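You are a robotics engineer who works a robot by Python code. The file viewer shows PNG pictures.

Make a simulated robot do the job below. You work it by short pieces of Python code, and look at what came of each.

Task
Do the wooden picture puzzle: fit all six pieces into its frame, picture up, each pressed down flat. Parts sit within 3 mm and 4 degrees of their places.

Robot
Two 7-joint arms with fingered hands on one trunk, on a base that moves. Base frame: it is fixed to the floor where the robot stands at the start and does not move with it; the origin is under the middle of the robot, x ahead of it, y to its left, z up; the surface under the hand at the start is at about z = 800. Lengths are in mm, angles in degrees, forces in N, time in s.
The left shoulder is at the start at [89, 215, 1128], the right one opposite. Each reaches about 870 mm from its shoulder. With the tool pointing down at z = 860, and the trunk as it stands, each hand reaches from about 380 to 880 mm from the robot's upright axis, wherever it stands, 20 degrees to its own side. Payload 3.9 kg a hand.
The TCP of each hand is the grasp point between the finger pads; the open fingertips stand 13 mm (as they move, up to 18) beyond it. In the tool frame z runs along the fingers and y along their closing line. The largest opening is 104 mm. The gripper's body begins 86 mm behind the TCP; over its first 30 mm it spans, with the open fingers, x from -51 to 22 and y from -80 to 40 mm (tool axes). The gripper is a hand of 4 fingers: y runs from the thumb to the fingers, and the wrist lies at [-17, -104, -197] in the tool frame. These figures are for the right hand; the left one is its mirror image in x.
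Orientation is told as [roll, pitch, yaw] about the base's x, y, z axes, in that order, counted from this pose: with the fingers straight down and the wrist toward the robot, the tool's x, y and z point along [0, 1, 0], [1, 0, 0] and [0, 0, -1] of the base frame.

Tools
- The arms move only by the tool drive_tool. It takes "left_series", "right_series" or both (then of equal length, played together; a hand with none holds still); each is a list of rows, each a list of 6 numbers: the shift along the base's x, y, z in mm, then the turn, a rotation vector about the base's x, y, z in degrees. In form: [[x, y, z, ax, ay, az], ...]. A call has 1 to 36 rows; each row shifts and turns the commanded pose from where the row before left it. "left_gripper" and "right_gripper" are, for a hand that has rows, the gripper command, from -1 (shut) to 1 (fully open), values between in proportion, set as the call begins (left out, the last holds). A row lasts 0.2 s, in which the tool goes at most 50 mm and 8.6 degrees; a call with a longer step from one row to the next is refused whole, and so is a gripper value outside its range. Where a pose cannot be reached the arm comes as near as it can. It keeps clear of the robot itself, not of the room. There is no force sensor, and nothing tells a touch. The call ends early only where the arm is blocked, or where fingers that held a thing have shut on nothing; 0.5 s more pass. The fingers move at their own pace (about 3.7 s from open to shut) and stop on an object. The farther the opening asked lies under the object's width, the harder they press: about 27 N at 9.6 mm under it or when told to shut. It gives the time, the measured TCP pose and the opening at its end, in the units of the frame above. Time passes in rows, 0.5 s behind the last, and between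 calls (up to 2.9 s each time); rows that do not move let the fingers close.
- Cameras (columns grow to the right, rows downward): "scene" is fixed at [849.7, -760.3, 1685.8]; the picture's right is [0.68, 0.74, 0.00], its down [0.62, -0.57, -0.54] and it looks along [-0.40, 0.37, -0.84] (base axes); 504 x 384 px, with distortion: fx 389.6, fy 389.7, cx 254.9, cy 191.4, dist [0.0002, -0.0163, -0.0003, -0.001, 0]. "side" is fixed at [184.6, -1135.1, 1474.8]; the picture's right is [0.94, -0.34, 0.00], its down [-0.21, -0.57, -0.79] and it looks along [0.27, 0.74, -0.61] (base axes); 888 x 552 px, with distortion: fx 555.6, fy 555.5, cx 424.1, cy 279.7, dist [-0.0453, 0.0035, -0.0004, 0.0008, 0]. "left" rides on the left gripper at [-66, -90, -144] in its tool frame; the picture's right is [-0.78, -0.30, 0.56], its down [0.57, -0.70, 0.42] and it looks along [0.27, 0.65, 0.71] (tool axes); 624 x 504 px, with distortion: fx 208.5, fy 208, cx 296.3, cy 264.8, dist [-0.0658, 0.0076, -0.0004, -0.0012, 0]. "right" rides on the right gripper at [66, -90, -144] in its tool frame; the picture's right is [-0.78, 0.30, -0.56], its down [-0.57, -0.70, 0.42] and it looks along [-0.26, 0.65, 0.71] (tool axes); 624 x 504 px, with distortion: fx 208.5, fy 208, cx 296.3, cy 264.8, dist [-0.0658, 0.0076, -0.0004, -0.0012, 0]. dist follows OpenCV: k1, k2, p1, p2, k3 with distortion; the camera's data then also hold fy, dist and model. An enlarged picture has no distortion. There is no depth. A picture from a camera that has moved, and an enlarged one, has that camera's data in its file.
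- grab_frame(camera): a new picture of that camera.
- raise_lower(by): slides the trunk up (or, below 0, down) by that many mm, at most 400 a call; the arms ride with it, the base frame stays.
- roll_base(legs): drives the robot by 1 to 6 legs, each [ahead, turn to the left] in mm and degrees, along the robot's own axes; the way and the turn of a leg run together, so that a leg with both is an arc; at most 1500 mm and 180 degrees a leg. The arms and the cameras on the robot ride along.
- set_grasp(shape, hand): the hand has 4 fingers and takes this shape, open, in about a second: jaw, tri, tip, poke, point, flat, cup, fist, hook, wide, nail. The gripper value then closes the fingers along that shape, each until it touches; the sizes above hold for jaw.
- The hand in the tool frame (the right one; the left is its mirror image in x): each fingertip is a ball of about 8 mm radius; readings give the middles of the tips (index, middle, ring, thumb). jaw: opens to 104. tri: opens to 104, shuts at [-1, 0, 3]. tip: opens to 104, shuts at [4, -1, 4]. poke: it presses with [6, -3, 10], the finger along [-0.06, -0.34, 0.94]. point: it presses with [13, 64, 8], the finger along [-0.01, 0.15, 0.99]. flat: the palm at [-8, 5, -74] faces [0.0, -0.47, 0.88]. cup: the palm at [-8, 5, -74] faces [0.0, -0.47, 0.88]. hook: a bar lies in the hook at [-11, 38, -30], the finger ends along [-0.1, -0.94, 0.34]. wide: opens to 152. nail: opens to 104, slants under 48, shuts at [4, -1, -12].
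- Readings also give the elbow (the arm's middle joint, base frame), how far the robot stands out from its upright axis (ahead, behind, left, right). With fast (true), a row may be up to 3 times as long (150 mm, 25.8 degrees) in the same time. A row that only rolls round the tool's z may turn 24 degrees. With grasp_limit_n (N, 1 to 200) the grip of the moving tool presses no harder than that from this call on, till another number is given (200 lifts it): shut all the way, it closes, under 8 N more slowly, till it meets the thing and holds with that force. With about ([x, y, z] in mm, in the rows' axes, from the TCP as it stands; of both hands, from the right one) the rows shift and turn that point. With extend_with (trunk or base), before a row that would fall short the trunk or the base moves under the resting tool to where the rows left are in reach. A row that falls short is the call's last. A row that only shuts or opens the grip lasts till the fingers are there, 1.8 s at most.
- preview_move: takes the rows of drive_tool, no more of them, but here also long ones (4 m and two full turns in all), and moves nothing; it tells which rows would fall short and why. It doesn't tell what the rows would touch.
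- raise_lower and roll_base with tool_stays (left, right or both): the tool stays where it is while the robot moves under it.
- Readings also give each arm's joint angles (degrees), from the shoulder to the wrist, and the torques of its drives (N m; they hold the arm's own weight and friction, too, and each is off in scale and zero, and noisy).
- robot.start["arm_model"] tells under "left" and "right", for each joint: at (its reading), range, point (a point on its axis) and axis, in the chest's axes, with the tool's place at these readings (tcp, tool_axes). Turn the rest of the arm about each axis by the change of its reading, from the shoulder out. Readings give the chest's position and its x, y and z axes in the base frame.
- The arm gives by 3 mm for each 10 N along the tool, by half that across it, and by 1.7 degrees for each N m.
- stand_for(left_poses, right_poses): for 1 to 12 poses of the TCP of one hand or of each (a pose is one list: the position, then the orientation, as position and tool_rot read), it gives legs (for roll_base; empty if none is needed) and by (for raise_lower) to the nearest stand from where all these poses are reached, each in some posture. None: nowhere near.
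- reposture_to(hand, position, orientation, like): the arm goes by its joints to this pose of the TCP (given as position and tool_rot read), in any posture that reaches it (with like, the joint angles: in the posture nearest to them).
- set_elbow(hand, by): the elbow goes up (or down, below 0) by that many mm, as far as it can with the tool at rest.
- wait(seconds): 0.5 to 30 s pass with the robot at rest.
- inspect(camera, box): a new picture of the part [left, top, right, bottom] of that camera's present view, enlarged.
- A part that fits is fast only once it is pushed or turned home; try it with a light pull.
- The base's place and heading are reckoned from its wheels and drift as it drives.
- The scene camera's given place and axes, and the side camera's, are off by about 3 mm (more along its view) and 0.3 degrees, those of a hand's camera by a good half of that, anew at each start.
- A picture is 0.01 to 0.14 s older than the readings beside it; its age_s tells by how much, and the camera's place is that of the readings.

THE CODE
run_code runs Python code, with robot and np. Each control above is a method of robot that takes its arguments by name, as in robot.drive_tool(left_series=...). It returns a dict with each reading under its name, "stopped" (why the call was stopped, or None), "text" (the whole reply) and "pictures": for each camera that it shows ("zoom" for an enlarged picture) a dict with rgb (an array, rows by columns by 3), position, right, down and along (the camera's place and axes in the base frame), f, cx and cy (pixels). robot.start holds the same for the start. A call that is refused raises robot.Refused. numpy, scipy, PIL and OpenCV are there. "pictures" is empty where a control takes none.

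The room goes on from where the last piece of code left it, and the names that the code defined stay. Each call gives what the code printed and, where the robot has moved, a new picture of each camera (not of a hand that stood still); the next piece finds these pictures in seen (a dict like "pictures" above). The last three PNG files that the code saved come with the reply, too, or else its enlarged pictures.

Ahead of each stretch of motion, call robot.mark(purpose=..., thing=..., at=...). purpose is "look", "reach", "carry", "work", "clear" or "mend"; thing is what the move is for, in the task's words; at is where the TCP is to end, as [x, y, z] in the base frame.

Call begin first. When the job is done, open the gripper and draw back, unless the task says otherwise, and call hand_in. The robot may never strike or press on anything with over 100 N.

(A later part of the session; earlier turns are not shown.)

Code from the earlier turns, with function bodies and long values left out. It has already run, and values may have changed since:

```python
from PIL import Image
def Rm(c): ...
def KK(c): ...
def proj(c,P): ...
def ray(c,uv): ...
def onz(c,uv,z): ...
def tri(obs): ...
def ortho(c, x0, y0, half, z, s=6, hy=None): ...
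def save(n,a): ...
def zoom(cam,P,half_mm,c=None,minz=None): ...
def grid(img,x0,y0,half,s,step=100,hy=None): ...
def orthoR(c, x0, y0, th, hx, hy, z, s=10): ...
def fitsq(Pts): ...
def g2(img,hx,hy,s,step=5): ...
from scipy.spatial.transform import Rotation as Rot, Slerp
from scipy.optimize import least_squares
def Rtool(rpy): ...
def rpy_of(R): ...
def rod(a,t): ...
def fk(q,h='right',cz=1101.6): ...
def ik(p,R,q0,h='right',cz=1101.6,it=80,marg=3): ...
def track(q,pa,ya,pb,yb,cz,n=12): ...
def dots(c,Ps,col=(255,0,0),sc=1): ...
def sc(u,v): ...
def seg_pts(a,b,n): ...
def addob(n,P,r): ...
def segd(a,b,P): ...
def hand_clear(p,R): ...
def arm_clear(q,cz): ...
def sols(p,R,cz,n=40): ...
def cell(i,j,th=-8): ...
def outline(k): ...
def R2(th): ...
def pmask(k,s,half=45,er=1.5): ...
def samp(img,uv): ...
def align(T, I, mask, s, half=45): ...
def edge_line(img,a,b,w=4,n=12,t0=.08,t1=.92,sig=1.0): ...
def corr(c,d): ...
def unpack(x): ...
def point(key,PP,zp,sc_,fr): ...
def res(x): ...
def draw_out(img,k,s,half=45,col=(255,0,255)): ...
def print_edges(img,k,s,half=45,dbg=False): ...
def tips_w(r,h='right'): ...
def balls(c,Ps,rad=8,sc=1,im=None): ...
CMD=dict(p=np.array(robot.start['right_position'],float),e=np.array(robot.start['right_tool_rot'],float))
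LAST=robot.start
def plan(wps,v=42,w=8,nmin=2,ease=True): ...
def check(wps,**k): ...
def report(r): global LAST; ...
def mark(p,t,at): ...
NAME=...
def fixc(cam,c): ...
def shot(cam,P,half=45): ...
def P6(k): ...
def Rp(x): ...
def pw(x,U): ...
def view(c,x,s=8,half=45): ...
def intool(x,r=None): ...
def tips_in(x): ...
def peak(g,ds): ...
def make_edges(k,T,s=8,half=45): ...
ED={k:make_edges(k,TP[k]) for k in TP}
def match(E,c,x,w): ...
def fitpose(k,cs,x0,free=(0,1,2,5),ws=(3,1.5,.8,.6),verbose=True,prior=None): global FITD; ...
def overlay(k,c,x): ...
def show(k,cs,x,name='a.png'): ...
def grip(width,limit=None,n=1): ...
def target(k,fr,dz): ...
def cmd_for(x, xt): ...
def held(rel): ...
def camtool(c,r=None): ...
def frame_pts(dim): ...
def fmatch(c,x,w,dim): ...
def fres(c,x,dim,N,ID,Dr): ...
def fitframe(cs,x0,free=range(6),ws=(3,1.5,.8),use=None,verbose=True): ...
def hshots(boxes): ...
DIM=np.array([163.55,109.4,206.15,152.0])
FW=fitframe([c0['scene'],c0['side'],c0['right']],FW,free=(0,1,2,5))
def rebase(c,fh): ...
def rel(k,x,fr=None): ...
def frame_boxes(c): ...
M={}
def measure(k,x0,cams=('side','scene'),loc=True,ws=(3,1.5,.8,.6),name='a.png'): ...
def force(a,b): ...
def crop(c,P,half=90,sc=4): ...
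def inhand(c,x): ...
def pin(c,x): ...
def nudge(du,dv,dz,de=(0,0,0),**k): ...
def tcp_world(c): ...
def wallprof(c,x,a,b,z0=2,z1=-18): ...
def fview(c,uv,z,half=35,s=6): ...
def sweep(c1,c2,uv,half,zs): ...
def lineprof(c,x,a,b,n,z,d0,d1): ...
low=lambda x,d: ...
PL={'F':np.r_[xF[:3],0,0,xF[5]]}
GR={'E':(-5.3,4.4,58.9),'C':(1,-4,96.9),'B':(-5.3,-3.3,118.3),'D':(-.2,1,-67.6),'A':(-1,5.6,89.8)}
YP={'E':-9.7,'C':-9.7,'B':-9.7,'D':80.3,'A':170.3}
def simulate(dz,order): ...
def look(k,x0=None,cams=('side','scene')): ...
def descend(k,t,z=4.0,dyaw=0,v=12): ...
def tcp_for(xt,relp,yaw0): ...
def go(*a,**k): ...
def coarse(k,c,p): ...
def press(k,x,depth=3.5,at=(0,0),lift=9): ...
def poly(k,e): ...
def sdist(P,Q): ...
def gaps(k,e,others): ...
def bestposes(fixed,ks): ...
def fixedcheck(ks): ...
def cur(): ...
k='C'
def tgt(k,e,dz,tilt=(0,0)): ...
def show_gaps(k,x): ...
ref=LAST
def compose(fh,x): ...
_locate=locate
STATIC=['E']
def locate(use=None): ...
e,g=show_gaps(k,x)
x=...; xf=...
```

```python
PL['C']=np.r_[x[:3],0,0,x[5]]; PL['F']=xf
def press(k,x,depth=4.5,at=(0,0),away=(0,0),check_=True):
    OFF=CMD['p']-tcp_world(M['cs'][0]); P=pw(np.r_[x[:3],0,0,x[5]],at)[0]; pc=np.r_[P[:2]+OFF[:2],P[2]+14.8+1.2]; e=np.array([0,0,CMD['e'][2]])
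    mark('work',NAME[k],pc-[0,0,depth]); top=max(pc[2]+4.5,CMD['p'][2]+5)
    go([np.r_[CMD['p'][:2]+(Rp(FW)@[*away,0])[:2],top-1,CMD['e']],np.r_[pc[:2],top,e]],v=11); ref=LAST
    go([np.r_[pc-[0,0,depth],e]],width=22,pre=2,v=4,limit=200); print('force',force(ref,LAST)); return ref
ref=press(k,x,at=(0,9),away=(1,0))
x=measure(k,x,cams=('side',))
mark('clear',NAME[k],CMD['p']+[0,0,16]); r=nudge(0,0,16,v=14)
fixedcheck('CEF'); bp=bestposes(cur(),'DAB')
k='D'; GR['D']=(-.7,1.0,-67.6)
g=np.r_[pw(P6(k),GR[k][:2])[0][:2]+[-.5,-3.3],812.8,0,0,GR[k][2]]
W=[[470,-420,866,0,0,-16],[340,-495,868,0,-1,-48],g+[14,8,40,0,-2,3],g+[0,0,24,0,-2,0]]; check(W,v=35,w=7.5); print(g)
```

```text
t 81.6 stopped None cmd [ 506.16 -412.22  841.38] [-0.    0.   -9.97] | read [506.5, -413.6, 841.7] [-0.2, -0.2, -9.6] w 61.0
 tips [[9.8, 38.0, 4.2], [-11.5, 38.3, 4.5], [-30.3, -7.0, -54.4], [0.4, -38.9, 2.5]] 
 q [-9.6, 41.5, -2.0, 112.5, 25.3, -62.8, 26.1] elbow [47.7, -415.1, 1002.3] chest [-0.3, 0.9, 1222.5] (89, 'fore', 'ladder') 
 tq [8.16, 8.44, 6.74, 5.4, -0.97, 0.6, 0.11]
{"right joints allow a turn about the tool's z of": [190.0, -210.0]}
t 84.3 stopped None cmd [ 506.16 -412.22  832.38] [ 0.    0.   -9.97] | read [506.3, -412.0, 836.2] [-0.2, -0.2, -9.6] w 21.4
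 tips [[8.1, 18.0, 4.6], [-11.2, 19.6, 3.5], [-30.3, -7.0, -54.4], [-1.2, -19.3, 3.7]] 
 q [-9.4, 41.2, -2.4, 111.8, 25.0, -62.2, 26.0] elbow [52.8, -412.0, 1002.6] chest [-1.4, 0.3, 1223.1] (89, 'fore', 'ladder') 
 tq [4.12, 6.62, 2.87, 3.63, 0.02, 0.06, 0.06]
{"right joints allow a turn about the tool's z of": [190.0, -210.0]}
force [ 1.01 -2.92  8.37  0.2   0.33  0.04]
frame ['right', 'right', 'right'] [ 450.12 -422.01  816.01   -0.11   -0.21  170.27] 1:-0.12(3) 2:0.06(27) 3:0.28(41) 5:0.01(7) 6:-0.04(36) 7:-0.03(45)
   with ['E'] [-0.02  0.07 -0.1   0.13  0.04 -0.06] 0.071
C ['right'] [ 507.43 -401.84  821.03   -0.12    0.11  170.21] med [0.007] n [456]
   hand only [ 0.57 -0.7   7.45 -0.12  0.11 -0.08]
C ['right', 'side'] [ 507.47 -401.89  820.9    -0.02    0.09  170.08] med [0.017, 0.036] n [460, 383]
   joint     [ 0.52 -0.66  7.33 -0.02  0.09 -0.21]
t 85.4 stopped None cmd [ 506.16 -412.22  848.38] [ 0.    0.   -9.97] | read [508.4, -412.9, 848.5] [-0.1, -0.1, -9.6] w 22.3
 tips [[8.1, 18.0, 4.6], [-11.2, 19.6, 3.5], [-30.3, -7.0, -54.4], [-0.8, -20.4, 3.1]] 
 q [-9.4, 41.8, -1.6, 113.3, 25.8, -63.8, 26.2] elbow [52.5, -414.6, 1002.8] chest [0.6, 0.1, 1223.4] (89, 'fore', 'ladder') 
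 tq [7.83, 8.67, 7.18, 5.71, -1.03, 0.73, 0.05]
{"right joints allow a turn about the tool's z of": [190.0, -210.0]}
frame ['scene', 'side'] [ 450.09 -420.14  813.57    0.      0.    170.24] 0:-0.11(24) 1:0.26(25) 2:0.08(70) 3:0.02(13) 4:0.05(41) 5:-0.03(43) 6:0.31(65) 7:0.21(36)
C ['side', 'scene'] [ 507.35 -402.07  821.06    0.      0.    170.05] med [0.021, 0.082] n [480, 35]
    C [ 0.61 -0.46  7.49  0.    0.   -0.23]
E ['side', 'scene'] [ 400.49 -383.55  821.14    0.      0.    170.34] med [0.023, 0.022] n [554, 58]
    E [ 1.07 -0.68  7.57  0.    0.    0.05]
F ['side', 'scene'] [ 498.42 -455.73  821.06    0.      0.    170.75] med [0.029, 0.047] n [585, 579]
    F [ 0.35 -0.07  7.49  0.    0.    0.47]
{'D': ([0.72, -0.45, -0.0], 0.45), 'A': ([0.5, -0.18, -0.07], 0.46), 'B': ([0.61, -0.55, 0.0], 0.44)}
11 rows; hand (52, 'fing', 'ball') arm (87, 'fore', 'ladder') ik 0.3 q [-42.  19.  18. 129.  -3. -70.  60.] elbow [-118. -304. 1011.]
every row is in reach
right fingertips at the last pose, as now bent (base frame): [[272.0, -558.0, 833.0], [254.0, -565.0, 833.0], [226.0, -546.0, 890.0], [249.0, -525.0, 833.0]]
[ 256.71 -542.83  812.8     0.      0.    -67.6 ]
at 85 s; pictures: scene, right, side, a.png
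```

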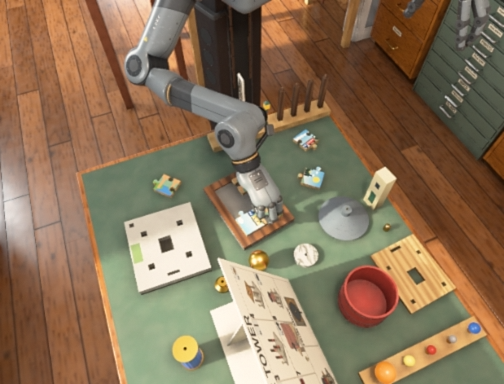

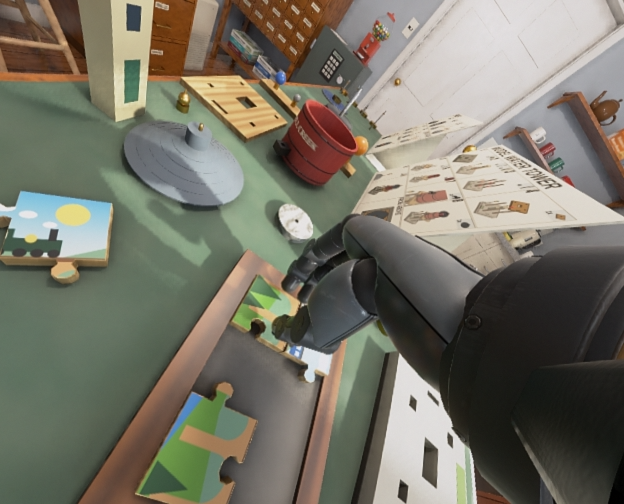

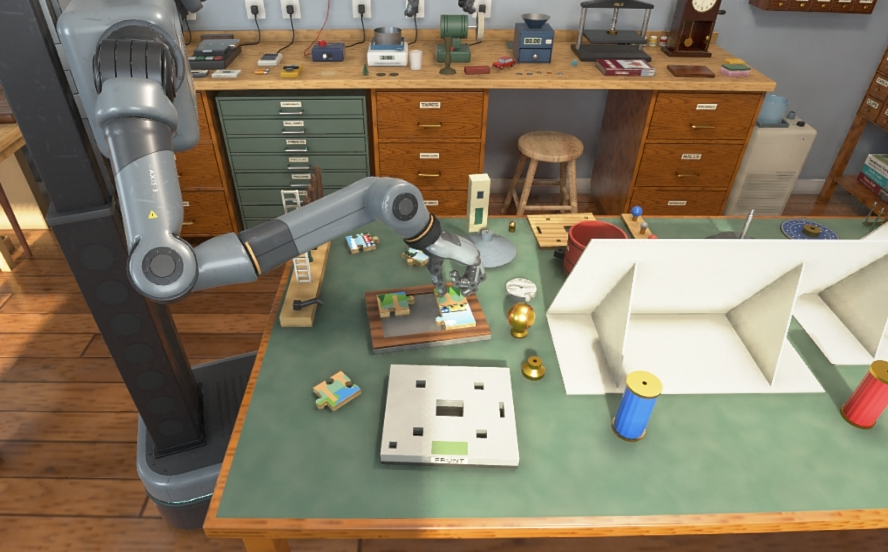

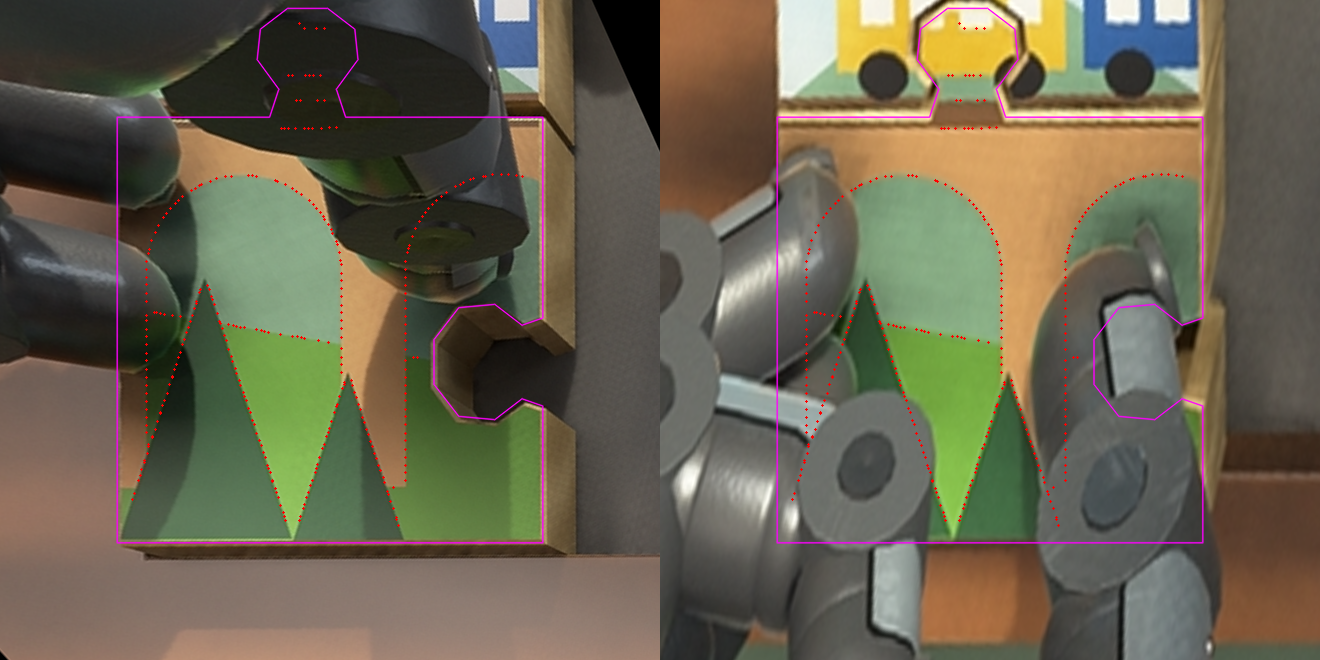

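```python
mark('reach',NAME[k],g)
r=go(W,width=65,v=35,w=7.5)
t=look(k,P6(k)+[1,-3,1.5,0,0,0])
GR['D']=(-.9,.3,-67.6)
if FITD[1][0].size>250:
    r=descend(k,t,z=2.3,dyaw=0); t=look(k,M['x']); save('b.png',np.array(Image.open('a.png')))
```

```text
t 87.9 stopped None cmd [ 256.71 -542.83  836.8 ] [  0.   -2.  -67.6] | read [255.7, -543.7, 837.3] [0.1, -2.0, -67.5] w 65.3
 tips [[10.6, 39.7, 3.4], [-10.4, 40.5, 4.9], [-30.3, -7.0, -54.4], [-0.4, -41.9, 3.2]] 
 q [-42.5, 18.6, 18.2, 128.6, -3.0, -69.9, 59.8] elbow [-119.1, -307.0, 1010.7] chest [0.2, 0.2, 1223.1] (139, 'fore', 'ladder') 
 tq [-1.8, 5.76, 4.9, 6.44, -1.22, 0.5, -0.02]
{"right joints allow a turn about the tool's z of": [200.0, -260.0]}
D ['right'] [ 257.99 -545.    810.91    0.05    0.05   22.38] med [0.011] n [394]
 piece in tool [ 3.02 -0.78 25.56  2.02  0.04 89.86]
 tips in piece [[7.7, -39.7, 23.6], [-13.3, -40.6, 22.1], [-3.5, 41.9, 20.9]] tcp [-3.03  0.12 25.57]
t 89.1 stopped None cmd [ 258.61 -541.85  813.53] [  0.   -2.  -67.6] | read [256.7, -542.3, 813.6] [0.0, -2.0, -67.5] w 65.2
 tips [[10.6, 39.7, 3.4], [-10.4, 40.5, 4.9], [-30.3, -7.0, -54.4], [-0.4, -41.9, 3.2]] 
 q [-41.8, 17.4, 16.3, 125.3, -5.5, -67.1, 60.6] elbow [-115.9, -301.4, 1004.6] chest [0.3, 0.4, 1223.1] (135, 'fore', 'ladder') 
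 tq [-2.0, 5.47, 5.04, 6.22, -1.13, 0.42, 0.04]
{"right joints allow a turn about the tool's z of": [200.0, -60.0]}
D ['right'] [ 258.1  -544.27  811.23    0.12    0.03   22.35] med [0.013] n [300]
 piece in tool [ 0.2   1.7   3.85  2.    0.01 89.8 ]
 tips in piece [[10.5, -37.9, 1.8], [-10.5, -38.9, 0.3], [-0.7, 43.6, -0.9]] tcp [-0.21  1.83  3.79]
at 89 s; pictures: scene, right, side
```

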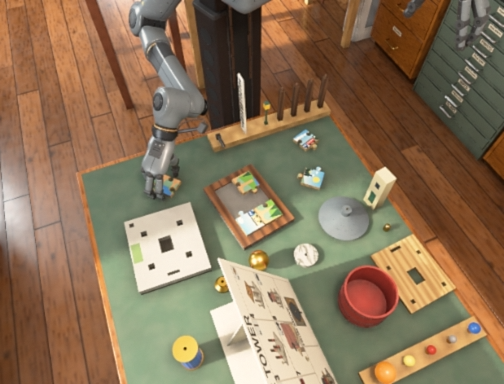

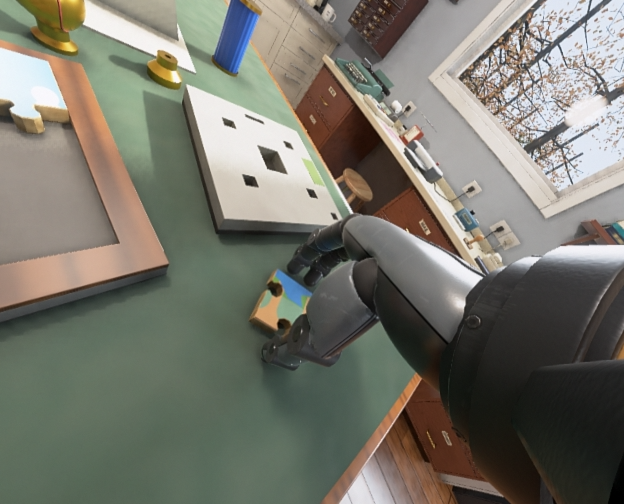

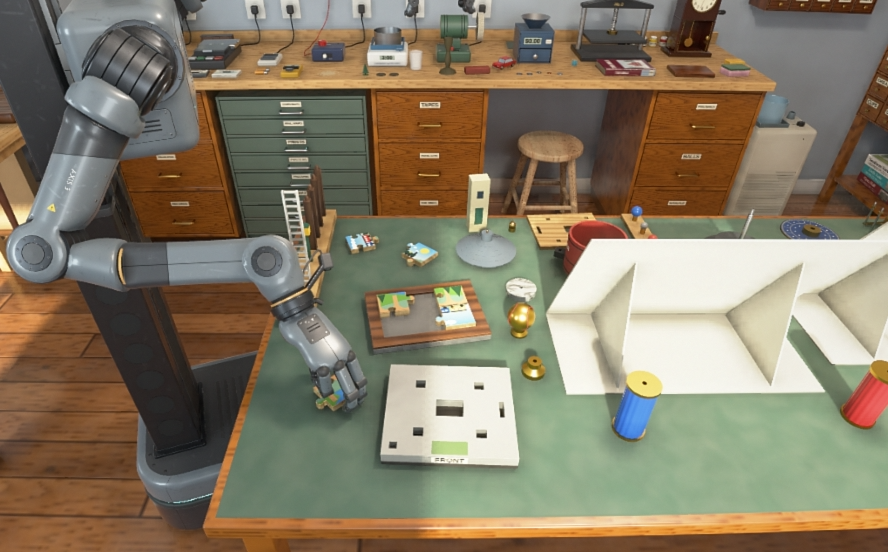

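```python
d=Rp(P6(k))@[0,-1.0,-.6]
r=go([np.r_[CMD['p']+d,CMD['e']+[0,1.3,0]]],width=0,limit=8,post=6,nmin=1,ease=False)
def look2(k,x0):
    best=None; h=shot('right',x0[:3],55); yv=Rtool(CMD['e'])[:,1]
    for s in (0,-4,3):
        x=fitpose(k,[h],x0+np.r_[yv*s,0,0,0],ws=(4,2,1,.6),verbose=False); n=(np.abs(FITD[1][0])<.15).sum()
        if best is None or n>best[0]: best=(n,x)
    return look(k,best[1])
t=look2(k,M['x'])
xt=tgt(k,(.8,-.55,0),22); c=tcp_for(xt,M['rel'],YP[k]); mark('carry',NAME[k],c-[0,0,11,0,0,0])
r=go([np.r_[CMD['p']+[0,0,9],CMD['e']]],v=5)
t=look(k,M['x']+[0,0,8,0,0,0]); save('b.png',np.array(Image.open('a.png')))
```

```text
t 90.9 stopped None cmd [ 258.99 -542.77  812.93] [  0.   -0.7 -67.6] | read [258.9, -543.4, 814.1] [0.1, -0.6, -67.5] w 44.4
 tips [[9.2, 27.5, 3.5], [-11.4, 27.0, 4.3], [-29.5, -7.1, -58.6], [0.2, -35.0, 3.2]] 
 q [-41.1, 18.1, 16.9, 125.0, -3.6, -68.1, 59.9] elbow [-114.6, -307.3, 1007.4] chest [0.3, 0.3, 1223.1] (138, 'fore', 'ladder') 
 tq [-1.73, 5.92, 4.82, 6.1, -1.1, 0.44, 0.09]
{"right joints allow a turn about the tool's z of": [190.0, -60.0]}
D ['right'] [ 256.89 -541.57  810.55    0.03    0.18   20.72] med [0.015] n [283]
 piece in tool [-0.09 -2.25  2.67  0.65  0.14 88.15]
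 tips in piece [[10.2, -29.4, -0.5], [-10.4, -29.6, -1.3], [-0.8, 32.7, -0.9]] tcp [ 0.15 -2.21  2.7 ]
t 91.9 stopped None cmd [ 258.99 -542.77  821.93] [  0.   -0.7 -67.6] | read [259.7, -543.7, 821.4] [0.0, -0.8, -67.5] w 44.2
 tips [[9.2, 27.5, 3.5], [-11.4, 27.0, 4.3], [-30.1, -4.5, -63.5], [0.2, -35.0, 3.2]] 
 q [-41.4, 18.2, 17.4, 126.3, -3.0, -69.1, 59.6] elbow [-113.7, -307.0, 1007.1] chest [0.3, 0.2, 1223.1] (138, 'fore', 'ladder') 
 tq [-1.83, 5.14, 5.09, 6.09, -1.22, 0.48, 0.02]
{"right joints allow a turn about the tool's z of": [200.0, -260.0]}
D ['right'] [ 257.13 -540.54  818.22   -0.08    0.05   20.59] med [0.013] n [282]
 piece in tool [-0.06 -2.39  2.82  0.67  0.07 88.05]
 tips in piece [[10.3, -29.6, -0.3], [-10.3, -29.8, -1.1], [-0.8, 32.6, -0.8]] tcp [ 0.14 -2.36  2.85]
at 92 s; pictures: scene, right, side
```

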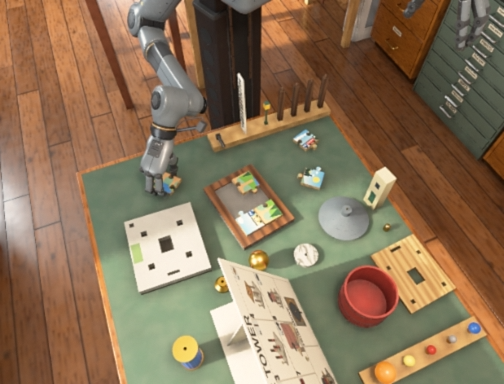

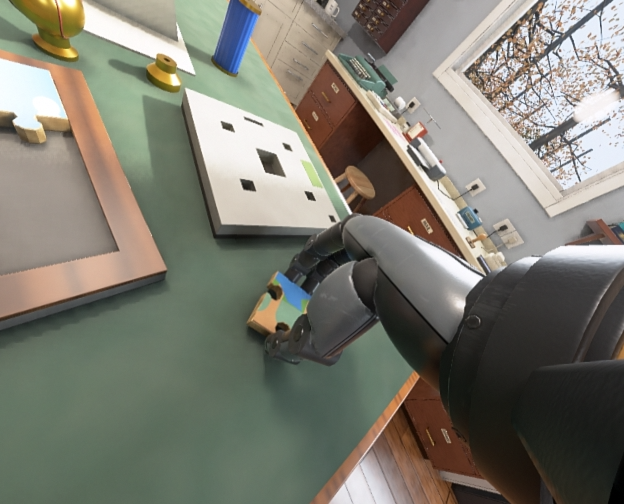

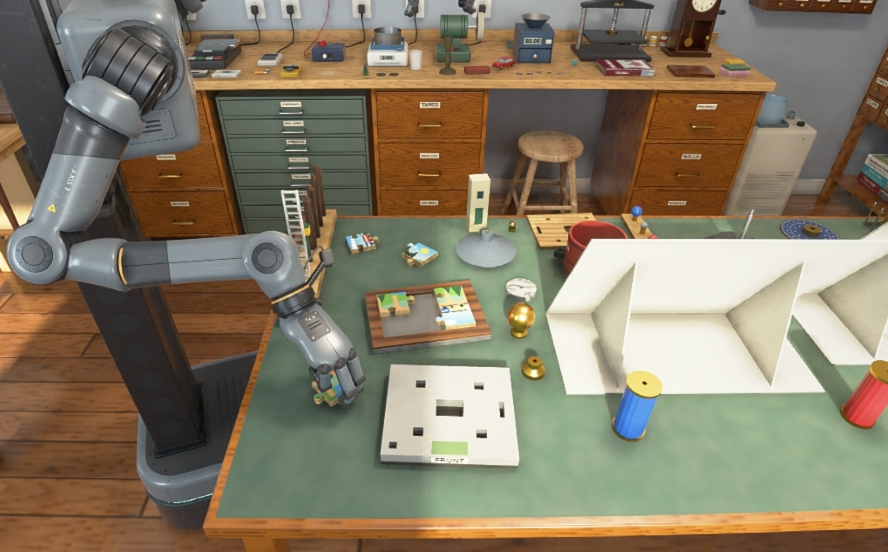

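```python
xt=tgt(k,(.8,-.55,0),22); c=tcp_for(xt,M['rel'],YP[k]); c[:3]+=[-3.7,.3,1.6]; print(c)
W=[[272,-533,842,0,-.7,-55],[350,-470,856,0,-.7,5],c+[-14,-11,12,0,0,-12],c]; check(W,v=32,w=8.3)
r=go(W,v=32,w=8.3); M['fh']=np.array([446.7,-421,815.5,0,0,170.3]); STATIC=['E','F']
x=measure(k,xt,ws=(5,3,1.5,.8)); print(pin(M['cs'][0],M['xa']), CMD['p']-tcp_world(M['cs'][0])); e,g=show_gaps(k,x)
```

```text
[ 450.51 -390.19  840.02    0.04   -0.67   82.23]
21 rows; hand (106, 'cam', 'ladder') arm (141, 'fore', 'ladder') ik 0.2 q [  3.  69. -11.  97. 105. -74. -78.] elbow [ 109. -489. 1114.]
every row is in reach
right fingertips at the last pose, as now bent (base frame): [[446.0, -362.0, 836.0], [465.0, -365.0, 836.0], [480.0, -400.0, 904.0], [446.0, -425.0, 836.0]]
t 96.5 stopped None cmd [ 450.51 -390.19  840.02] [ 0.04 -0.67 82.23] | read [451.6, -390.5, 839.7] [0.1, -0.9, 82.2] w 43.9
 tips [[9.2, 27.5, 3.5], [-11.4, 27.0, 4.3], [-30.1, -4.5, -63.5], [0.2, -35.0, 3.2]] 
 q [2.4, 67.2, -9.7, 96.8, 103.4, -75.7, -77.6] elbow [106.9, -485.4, 1107.8] chest [0.9, 0.3, 1222.3] (147, 'fore', 'sign') 
 tq [9.25, 12.23, 9.04, 2.65, 0.02, 0.26, 0.03]
{"right joints allow a turn about the tool's z of": [210.0, -130.0]}
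frame ['right', 'right', 'right', 'right'] [ 447.1  -420.19  815.56    0.1    -0.18  170.25] 0:0.02(16) 2:-0.01(50) 3:0.30(1) 4:-0.02(33) 5:-0.00(33) 6:0.03(42) 7:0.01(21)
   with ['E', 'F'] [ 0.05  0.1  -0.09 -0.    0.02  0.05] 0.064
D ['right'] [ 453.56 -393.73  834.88   -0.3     0.06  170.34] med [0.012] n [281]
   hand only [ 1.04  0.4  21.31 -0.3   0.06  0.06]
D ['right', 'side', 'scene'] [ 453.4  -393.95  835.23   -0.11   -0.19  170.39] med [0.019, 0.028, 0.034] n [281, 235, 260]
   joint     [ 1.16  0.64 21.66 -0.11 -0.19  0.1 ]
[-0.16 -2.38  2.94  0.6   0.05 88.06] [-3.2   1.21  2.17]
   gaps {'fr': 1.54, 'C': -0.38, 'E': -0.52}
at 97 s; pictures: scene, right, side, a.png
```

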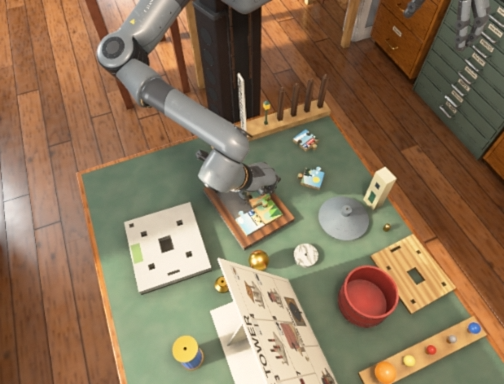

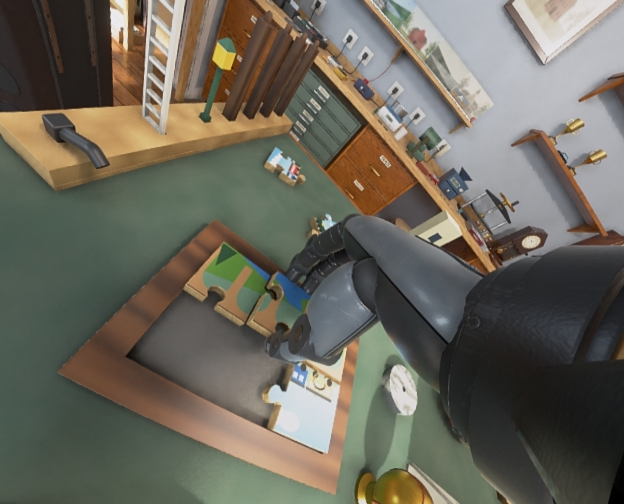

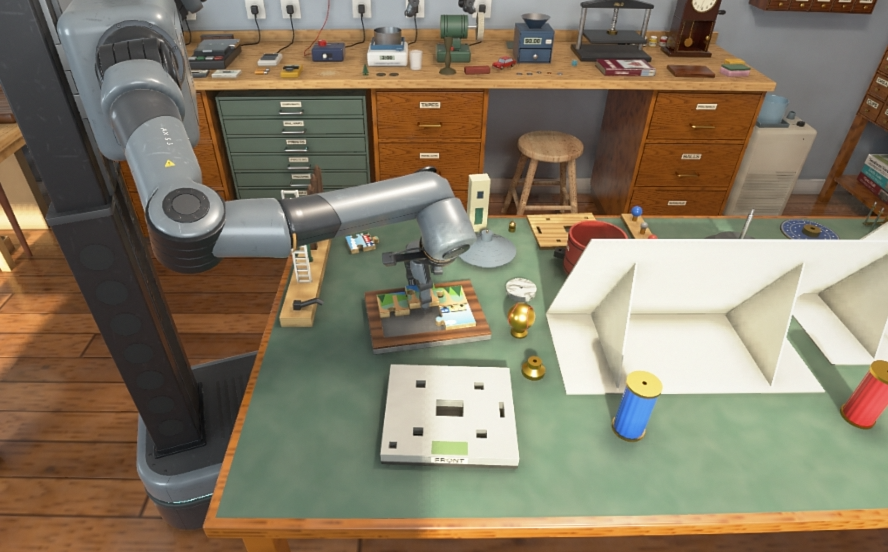

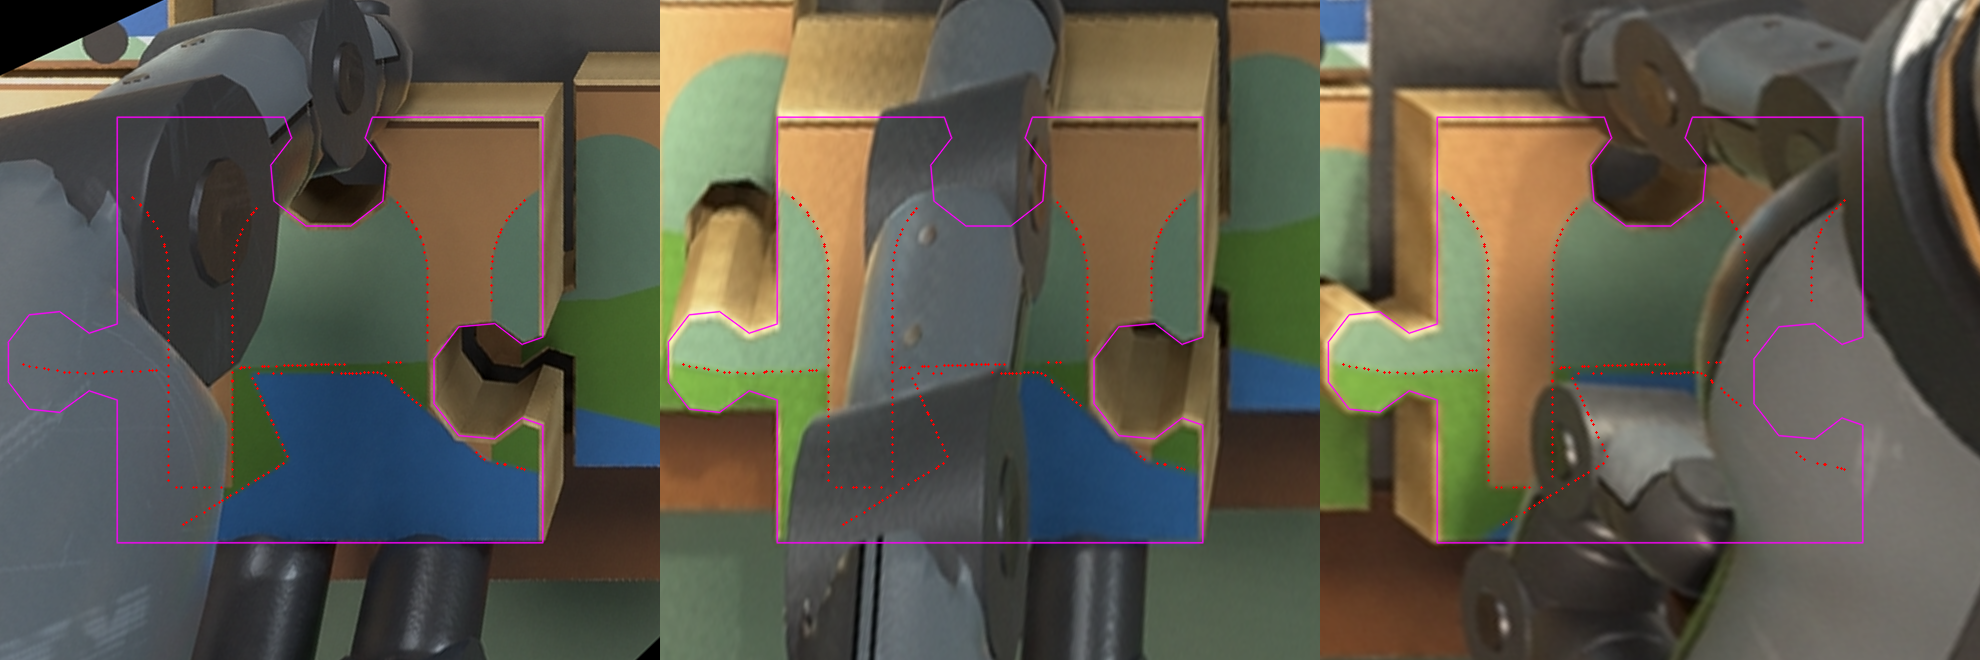

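```python
goal=np.array([.85,-.55,-.05])
for i in range(3):
    r=nudge(goal[0]-e[0],goal[1]-e[1],min(0,19.0-e[2]))
    x=measure(k,tgt(k,goal,19)); e,g=show_gaps(k,x)
    if min(g['C'],g['E'])>.3: break
ref=LAST
if min(g['C'],g['E'])>.3:
    r=nudge((goal[0]-e[0])*.5,(goal[1]-e[1])*.5+.15,13.2-e[2],v=3.5)
    x=measure(k,tgt(k,goal,13.5),ws=(4,2,1,.6)); e,g=show_gaps(k,x); print(pin(M['cs'][0],M['xa']),force(ref,LAST)); save('b.png',M['cs'][1]['rgb'])
```

```text
t 97.1 stopped None cmd [ 451.02 -389.07  837.36] [ 0.04 -0.67 82.23] | read [450.9, -390.2, 837.0] [0.1, -0.8, 82.1] w 44.2
 tips [[9.2, 27.5, 3.5], [-11.4, 27.0, 4.3], [-30.1, -4.5, -63.5], [0.2, -35.0, 3.2]] 
 q [2.4, 66.9, -9.9, 96.8, 103.1, -75.4, -77.5] elbow [109.1, -485.5, 1104.2] chest [0.8, 0.3, 1222.3] (148, 'fore', 'sign') 
 tq [9.84, 12.0, 8.51, 2.43, 0.07, 0.19, 0.04]
{"right joints allow a turn about the tool's z of": [210.0, -130.0]}
frame ['right', 'right', 'right'] [ 446.31 -419.89  814.36    0.03   -0.17  170.25] 0:0.04(14) 2:-0.03(44) 4:-0.03(23) 5:-0.00(28) 6:0.04(40) 7:-0.00(16)
   with ['E', 'F'] [ 0.04  0.1  -0.07  0.01  0.01  0.03] 0.052
D ['right'] [ 453.19 -392.77  832.52   -0.29   -0.02  169.54] med [0.015] n [279]
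   hand only [ 1.57 -0.48 18.95 -0.29 -0.02 -0.74]
D ['right', 'side', 'scene'] [ 452.97 -393.07  833.     -0.03   -0.3   169.6 ] med [0.022, 0.033, 0.03] n [279, 234, 263]
   joint     [ 1.73 -0.16 19.43 -0.03 -0.3  -0.68]
   gaps {'fr': 0.47, 'C': -0.41, 'E': -0.2}
t 97.8 stopped None cmd [ 451.95 -388.84  836.93] [ 0.04 -0.67 82.23] | read [452.0, -390.3, 834.9] [0.1, -0.8, 82.1] w 44.2
 tips [[9.2, 27.5, 3.5], [-11.4, 27.0, 4.3], [-30.1, -4.5, -63.5], [0.2, -35.0, 3.2]] 
 q [2.7, 66.8, -10.1, 96.6, 103.0, -75.4, -77.5] elbow [109.8, -485.4, 1105.4] chest [0.7, 0.3, 1222.3] (147, 'fore', 'sign') 
 tq [10.13, 11.51, 8.51, 2.07, 0.03, 0.12, 0.05]
{"right joints allow a turn about the tool's z of": [210.0, -130.0]}
frame ['right', 'right', 'right'] [ 447.21 -421.63  814.9     0.11   -0.12  170.16] 0:0.01(13) 2:-0.04(43) 4:-0.02(24) 5:-0.01(28) 6:0.05(37) 7:-0.00(16)
   with ['E', 'F'] [ 0.04  0.1  -0.1  -0.    0.02  0.04] 0.055
D ['right'] [ 454.05 -392.32  832.2    -0.27   -0.04  169.44] med [0.016] n [279]
   hand only [ 0.79 -1.08 18.63 -0.27 -0.04 -0.84]
D ['right', 'side', 'scene'] [ 453.86 -392.61  832.63   -0.07   -0.3   169.5 ] med [0.026, 0.04, 0.031] n [279, 235, 261]
   joint     [ 0.93 -0.76 19.06 -0.07 -0.3  -0.78]
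   gaps {'fr': -0.17, 'C': 0.51, 'E': 0.46}
t 98.8 stopped None cmd [ 451.94 -389.1   831.08] [ 0.04 -0.67 82.23] | read [452.1, -389.6, 831.7] [0.1, -0.8, 82.1] w 44.2
 tips [[9.2, 27.5, 3.5], [-11.4, 27.0, 4.3], [-30.1, -4.5, -63.5], [0.2, -35.0, 3.2]] 
 q [2.8, 66.3, -10.6, 96.0, 102.6, -75.2, -77.9] elbow [110.0, -487.3, 1101.6] chest [0.7, 0.2, 1222.3] (146, 'fore', 'sign') 
 tq [9.32, 11.8, 9.12, 3.0, 0.03, 0.17, 0.02]
{"right joints allow a turn about the tool's z of": [220.0, -130.0]}
frame ['right', 'right', 'right'] [ 447.71 -420.89  815.39    0.11   -0.12  170.25] 0:0.05(12) 2:-0.04(42) 4:-0.02(21) 5:-0.00(29) 6:0.04(39) 7:-0.00(15)
   with ['E', 'F'] [ 0.05  0.1  -0.09  0.    0.02  0.04] 0.052
D ['right'] [ 453.91 -392.6   826.52   -0.3    -0.02  169.43] med [0.017] n [278]
   hand only [ 0.88 -0.77 12.95 -0.3  -0.02 -0.85]
D ['right', 'side', 'scene'] [ 453.69 -392.84  826.89   -0.2    -0.16  169.48] med [0.026, 0.03, 0.036] n [278, 234, 257]
   joint     [ 1.06 -0.5  13.32 -0.2  -0.16 -0.81]
   gaps {'fr': 0.07, 'C': 0.21, 'E': 0.41}
[ 0.24 -2.46  2.92  0.59 -0.04 87.31] [ 0.96 -1.05 -1.44  0.3   0.23  0.08]
at 99 s; pictures: scene, right, side, a.png, b.png
```

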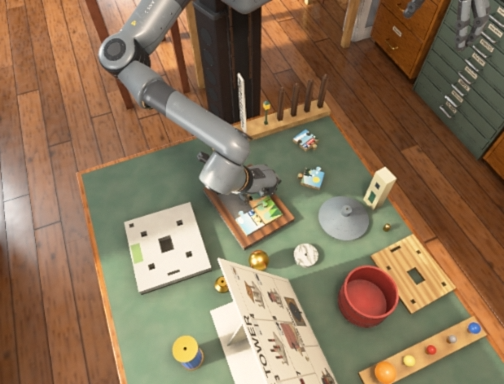

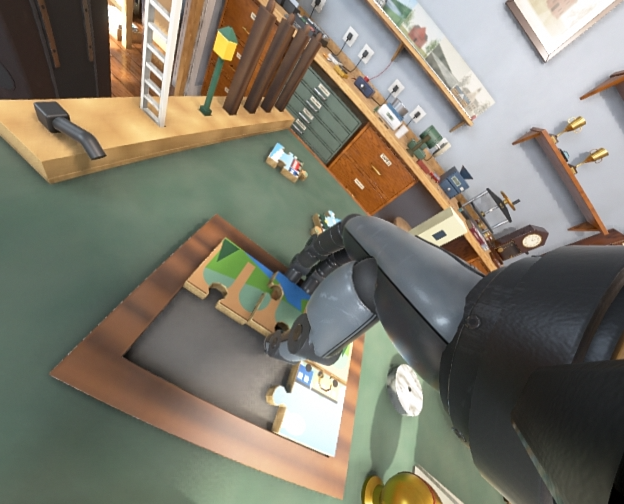

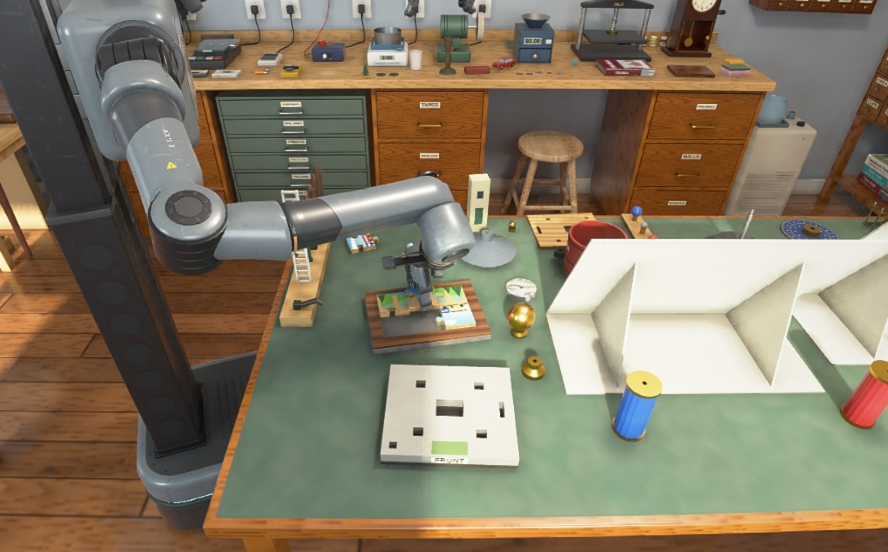

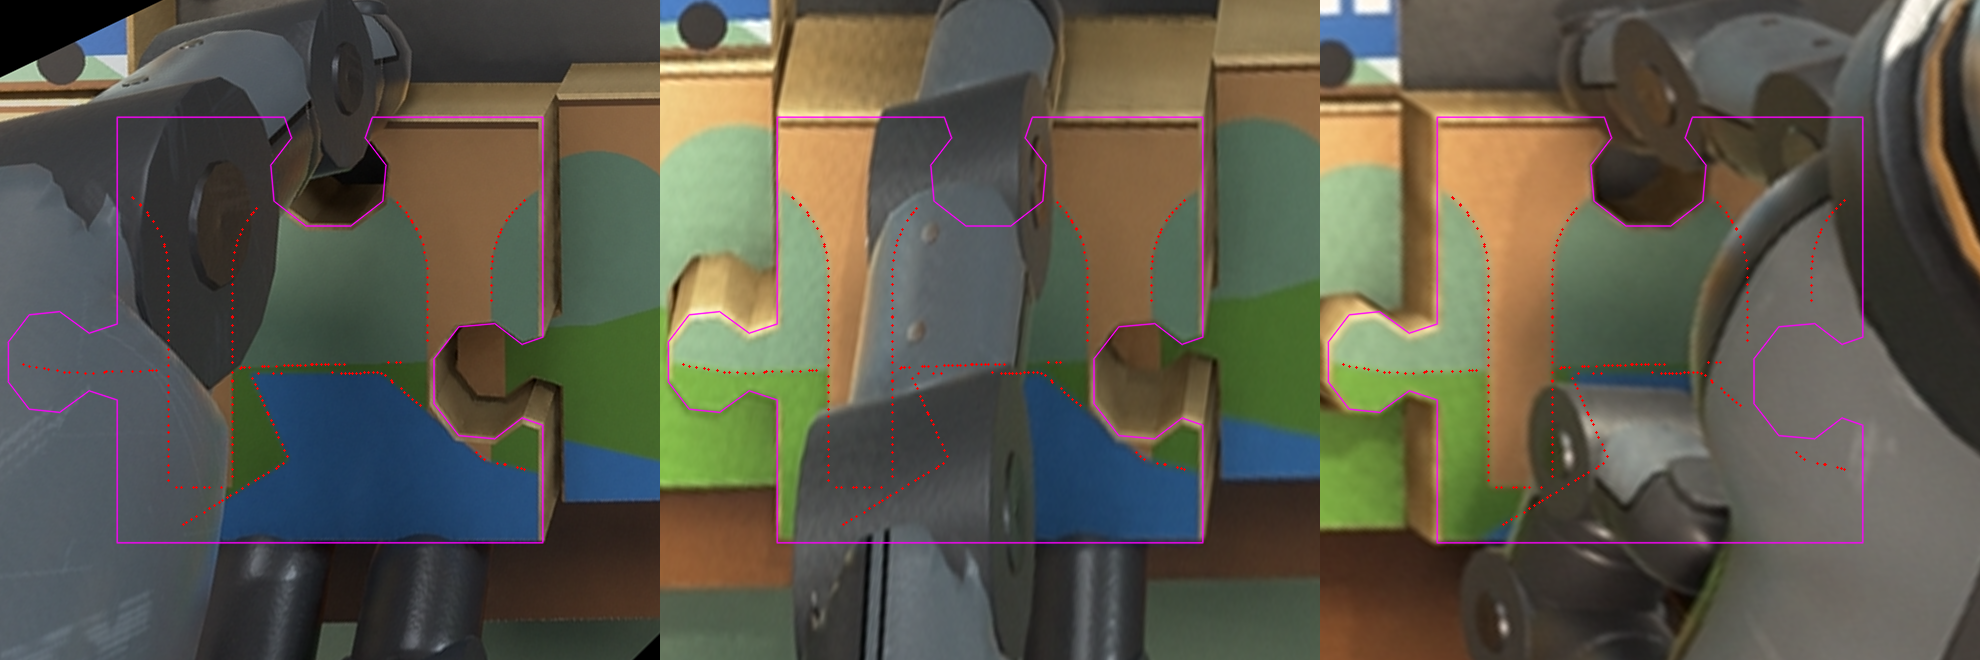

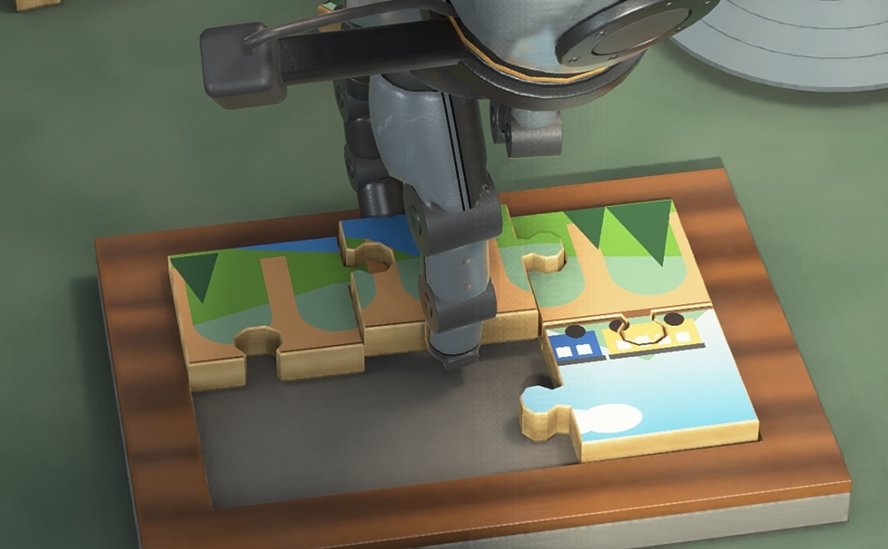

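```python
def update(ks):
    for s in ks:
        cs=[shot(c,PL[s][:3],50) for c in ('side','scene')]; xs=fitpose(s,cs,PL[s],free=(0,1,5),verbose=False); n=sum((np.abs(a)<.2).sum() for a in FITD[1]); print('  ',s,rel(s,xs),n)
        if n>200: PL[s]=xs
r=nudge(-1.8,0,-.5,de=(0,0,.75),v=1.2); update('ECF')
x=measure(k,tgt(k,(-.5,-.5,0),13)); e,g=show_gaps(k,x)
```

```text
t 99.9 stopped None cmd [ 453.72 -389.4   830.58] [ 0.04 -0.67 82.98] | read [454.2, -389.7, 831.1] [0.1, -0.9, 83.0] w 44.3
 tips [[9.2, 27.5, 3.5], [-11.4, 27.0, 4.3], [-30.1, -4.5, -63.5], [0.2, -35.0, 3.2]] 
 q [3.9, 65.9, -11.1, 95.1, 102.5, -76.1, -78.8] elbow [114.9, -482.7, 1100.4] chest [0.6, 0.2, 1222.3] (143, 'fore', 'sign') 
 tq [10.11, 11.79, 8.77, 2.61, 0.18, 0.15, 0.01]
{"right joints allow a turn about the tool's z of": [220.0, -130.0]}
   E [-0.43  0.68  7.57  0.    0.    2.62] 543
   C [-0.79 -0.51  7.49  0.    0.   -0.35] 1188
   F [-0.02 -0.34  7.49  0.    0.   -0.11] 1166
frame ['right', 'right', 'right', 'right'] [ 447.3  -421.17  813.96    0.09   -0.24  170.34] 0:0.04(33) 2:-0.05(41) 4:-0.04(36) 5:-0.01(29) 6:0.05(41) 7:0.02(18)
   with ['E', 'F'] [ 0.04  0.1  -0.07  0.01  0.    0.03] 0.059
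D ['right'] [ 456.14 -392.59  826.09   -0.55    0.4   170.54] med [0.016] n [277]
   hand only [-1.32 -1.17 12.52 -0.55  0.4   0.26]
D ['right', 'side', 'scene'] [ 455.96 -392.8   826.44   -0.39    0.19  170.6 ] med [0.017, 0.026, 0.038] n [278, 242, 252]
   joint     [-1.17 -0.92 12.86 -0.39  0.19  0.32]
   gaps {'fr': -0.12, 'C': 0.12, 'E': 0.15}
at 100 s; pictures: scene, side, a.png
```

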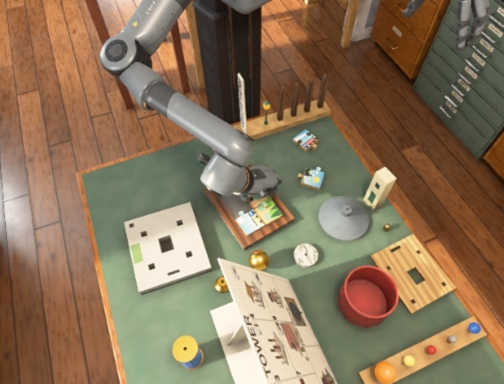

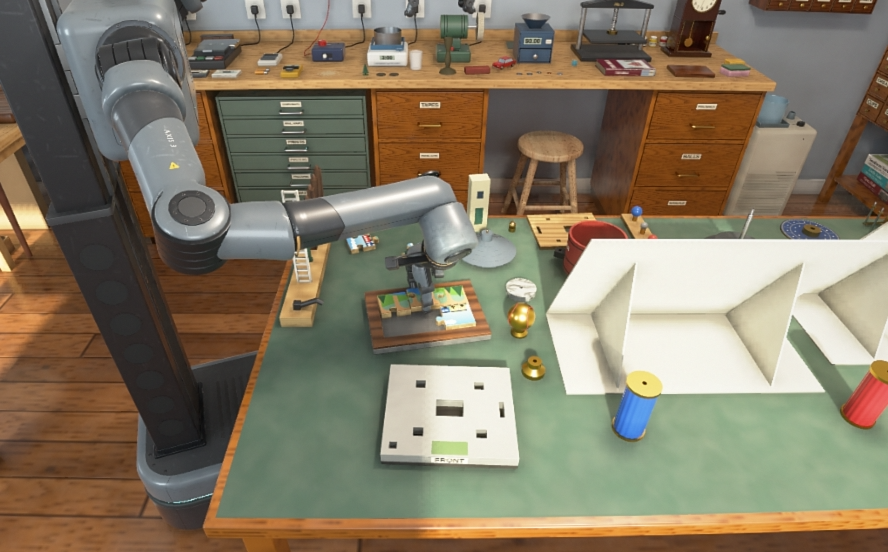

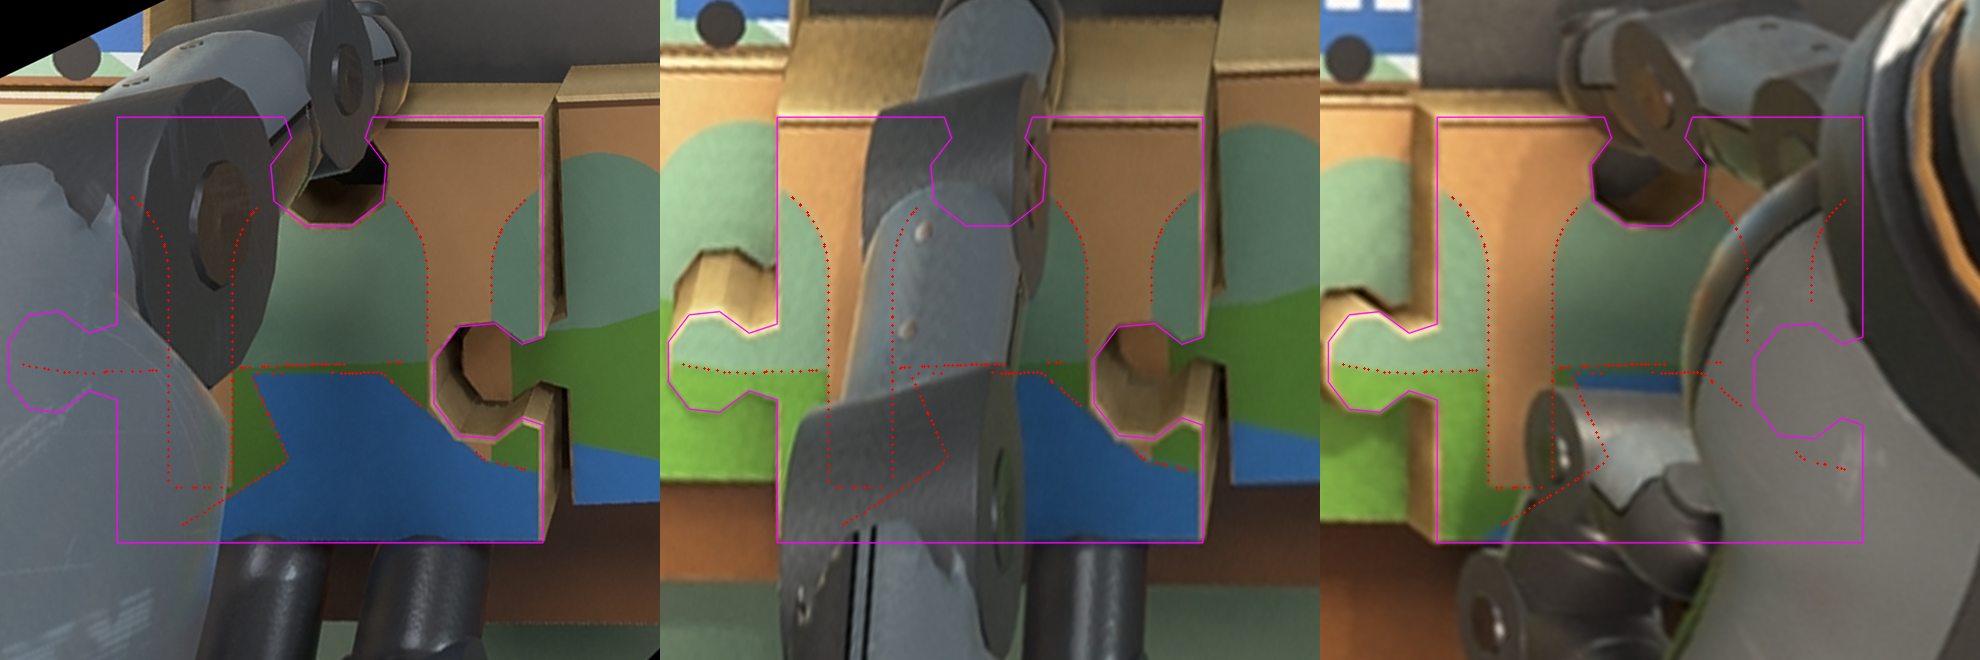

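```python
r=nudge(1.6,.5,0,de=(0,0,-.3),v=.5); update('ECF')
x=measure(k,tgt(k,(.3,-.4,0),13)); e,g=show_gaps(k,x)
```

```text
t 101.5 stopped None cmd [ 452.06 -389.62  830.58] [ 0.04 -0.67 82.68] | read [452.9, -390.2, 830.5] [0.2, -0.9, 82.6] w 44.2
 tips [[9.2, 27.5, 3.5], [-11.4, 27.0, 4.3], [-30.1, -4.5, -63.5], [0.2, -35.0, 3.2]] 
 q [3.3, 66.0, -10.8, 95.5, 102.6, -75.7, -78.5] elbow [111.7, -483.6, 1099.9] chest [0.8, 0.2, 1222.3] (145, 'fore', 'sign') 
 tq [9.24, 11.95, 8.7, 2.96, 0.06, 0.19, 0.15]
{"right joints allow a turn about the tool's z of": [220.0, -130.0]}
   E [-0.22  0.86  7.57  0.    0.    1.5 ] 547
   C [-0.84 -0.5   7.49  0.    0.   -0.26] 1187
   F [-0.07 -0.37  7.49  0.    0.   -0.19] 1167
frame ['right', 'right', 'right'] [ 447.18 -419.95  815.15    0.1    -0.18  170.27] 0:0.06(22) 2:-0.04(42) 4:-0.06(20) 5:-0.01(29) 6:0.04(40) 7:0.01(16)
   with ['E', 'F'] [ 0.07  0.09 -0.09  0.01 -0.    0.03] 0.057
D ['right'] [ 455.05 -393.41  826.04   -0.51    0.65  170.51] med [0.015] n [280]
   hand only [-0.38 -0.17 12.47 -0.51  0.65  0.22]
D ['right', 'side', 'scene'] [ 454.9  -393.57  826.31   -0.44    0.47  170.57] med [0.017, 0.021, 0.038] n [279, 236, 253]
   joint     [-0.26  0.01 12.74 -0.44  0.47  0.28]
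   gaps {'fr': 0.83, 'C': 0.15, 'E': 0.28}
at 101 s; pictures: scene, side, a.png
```

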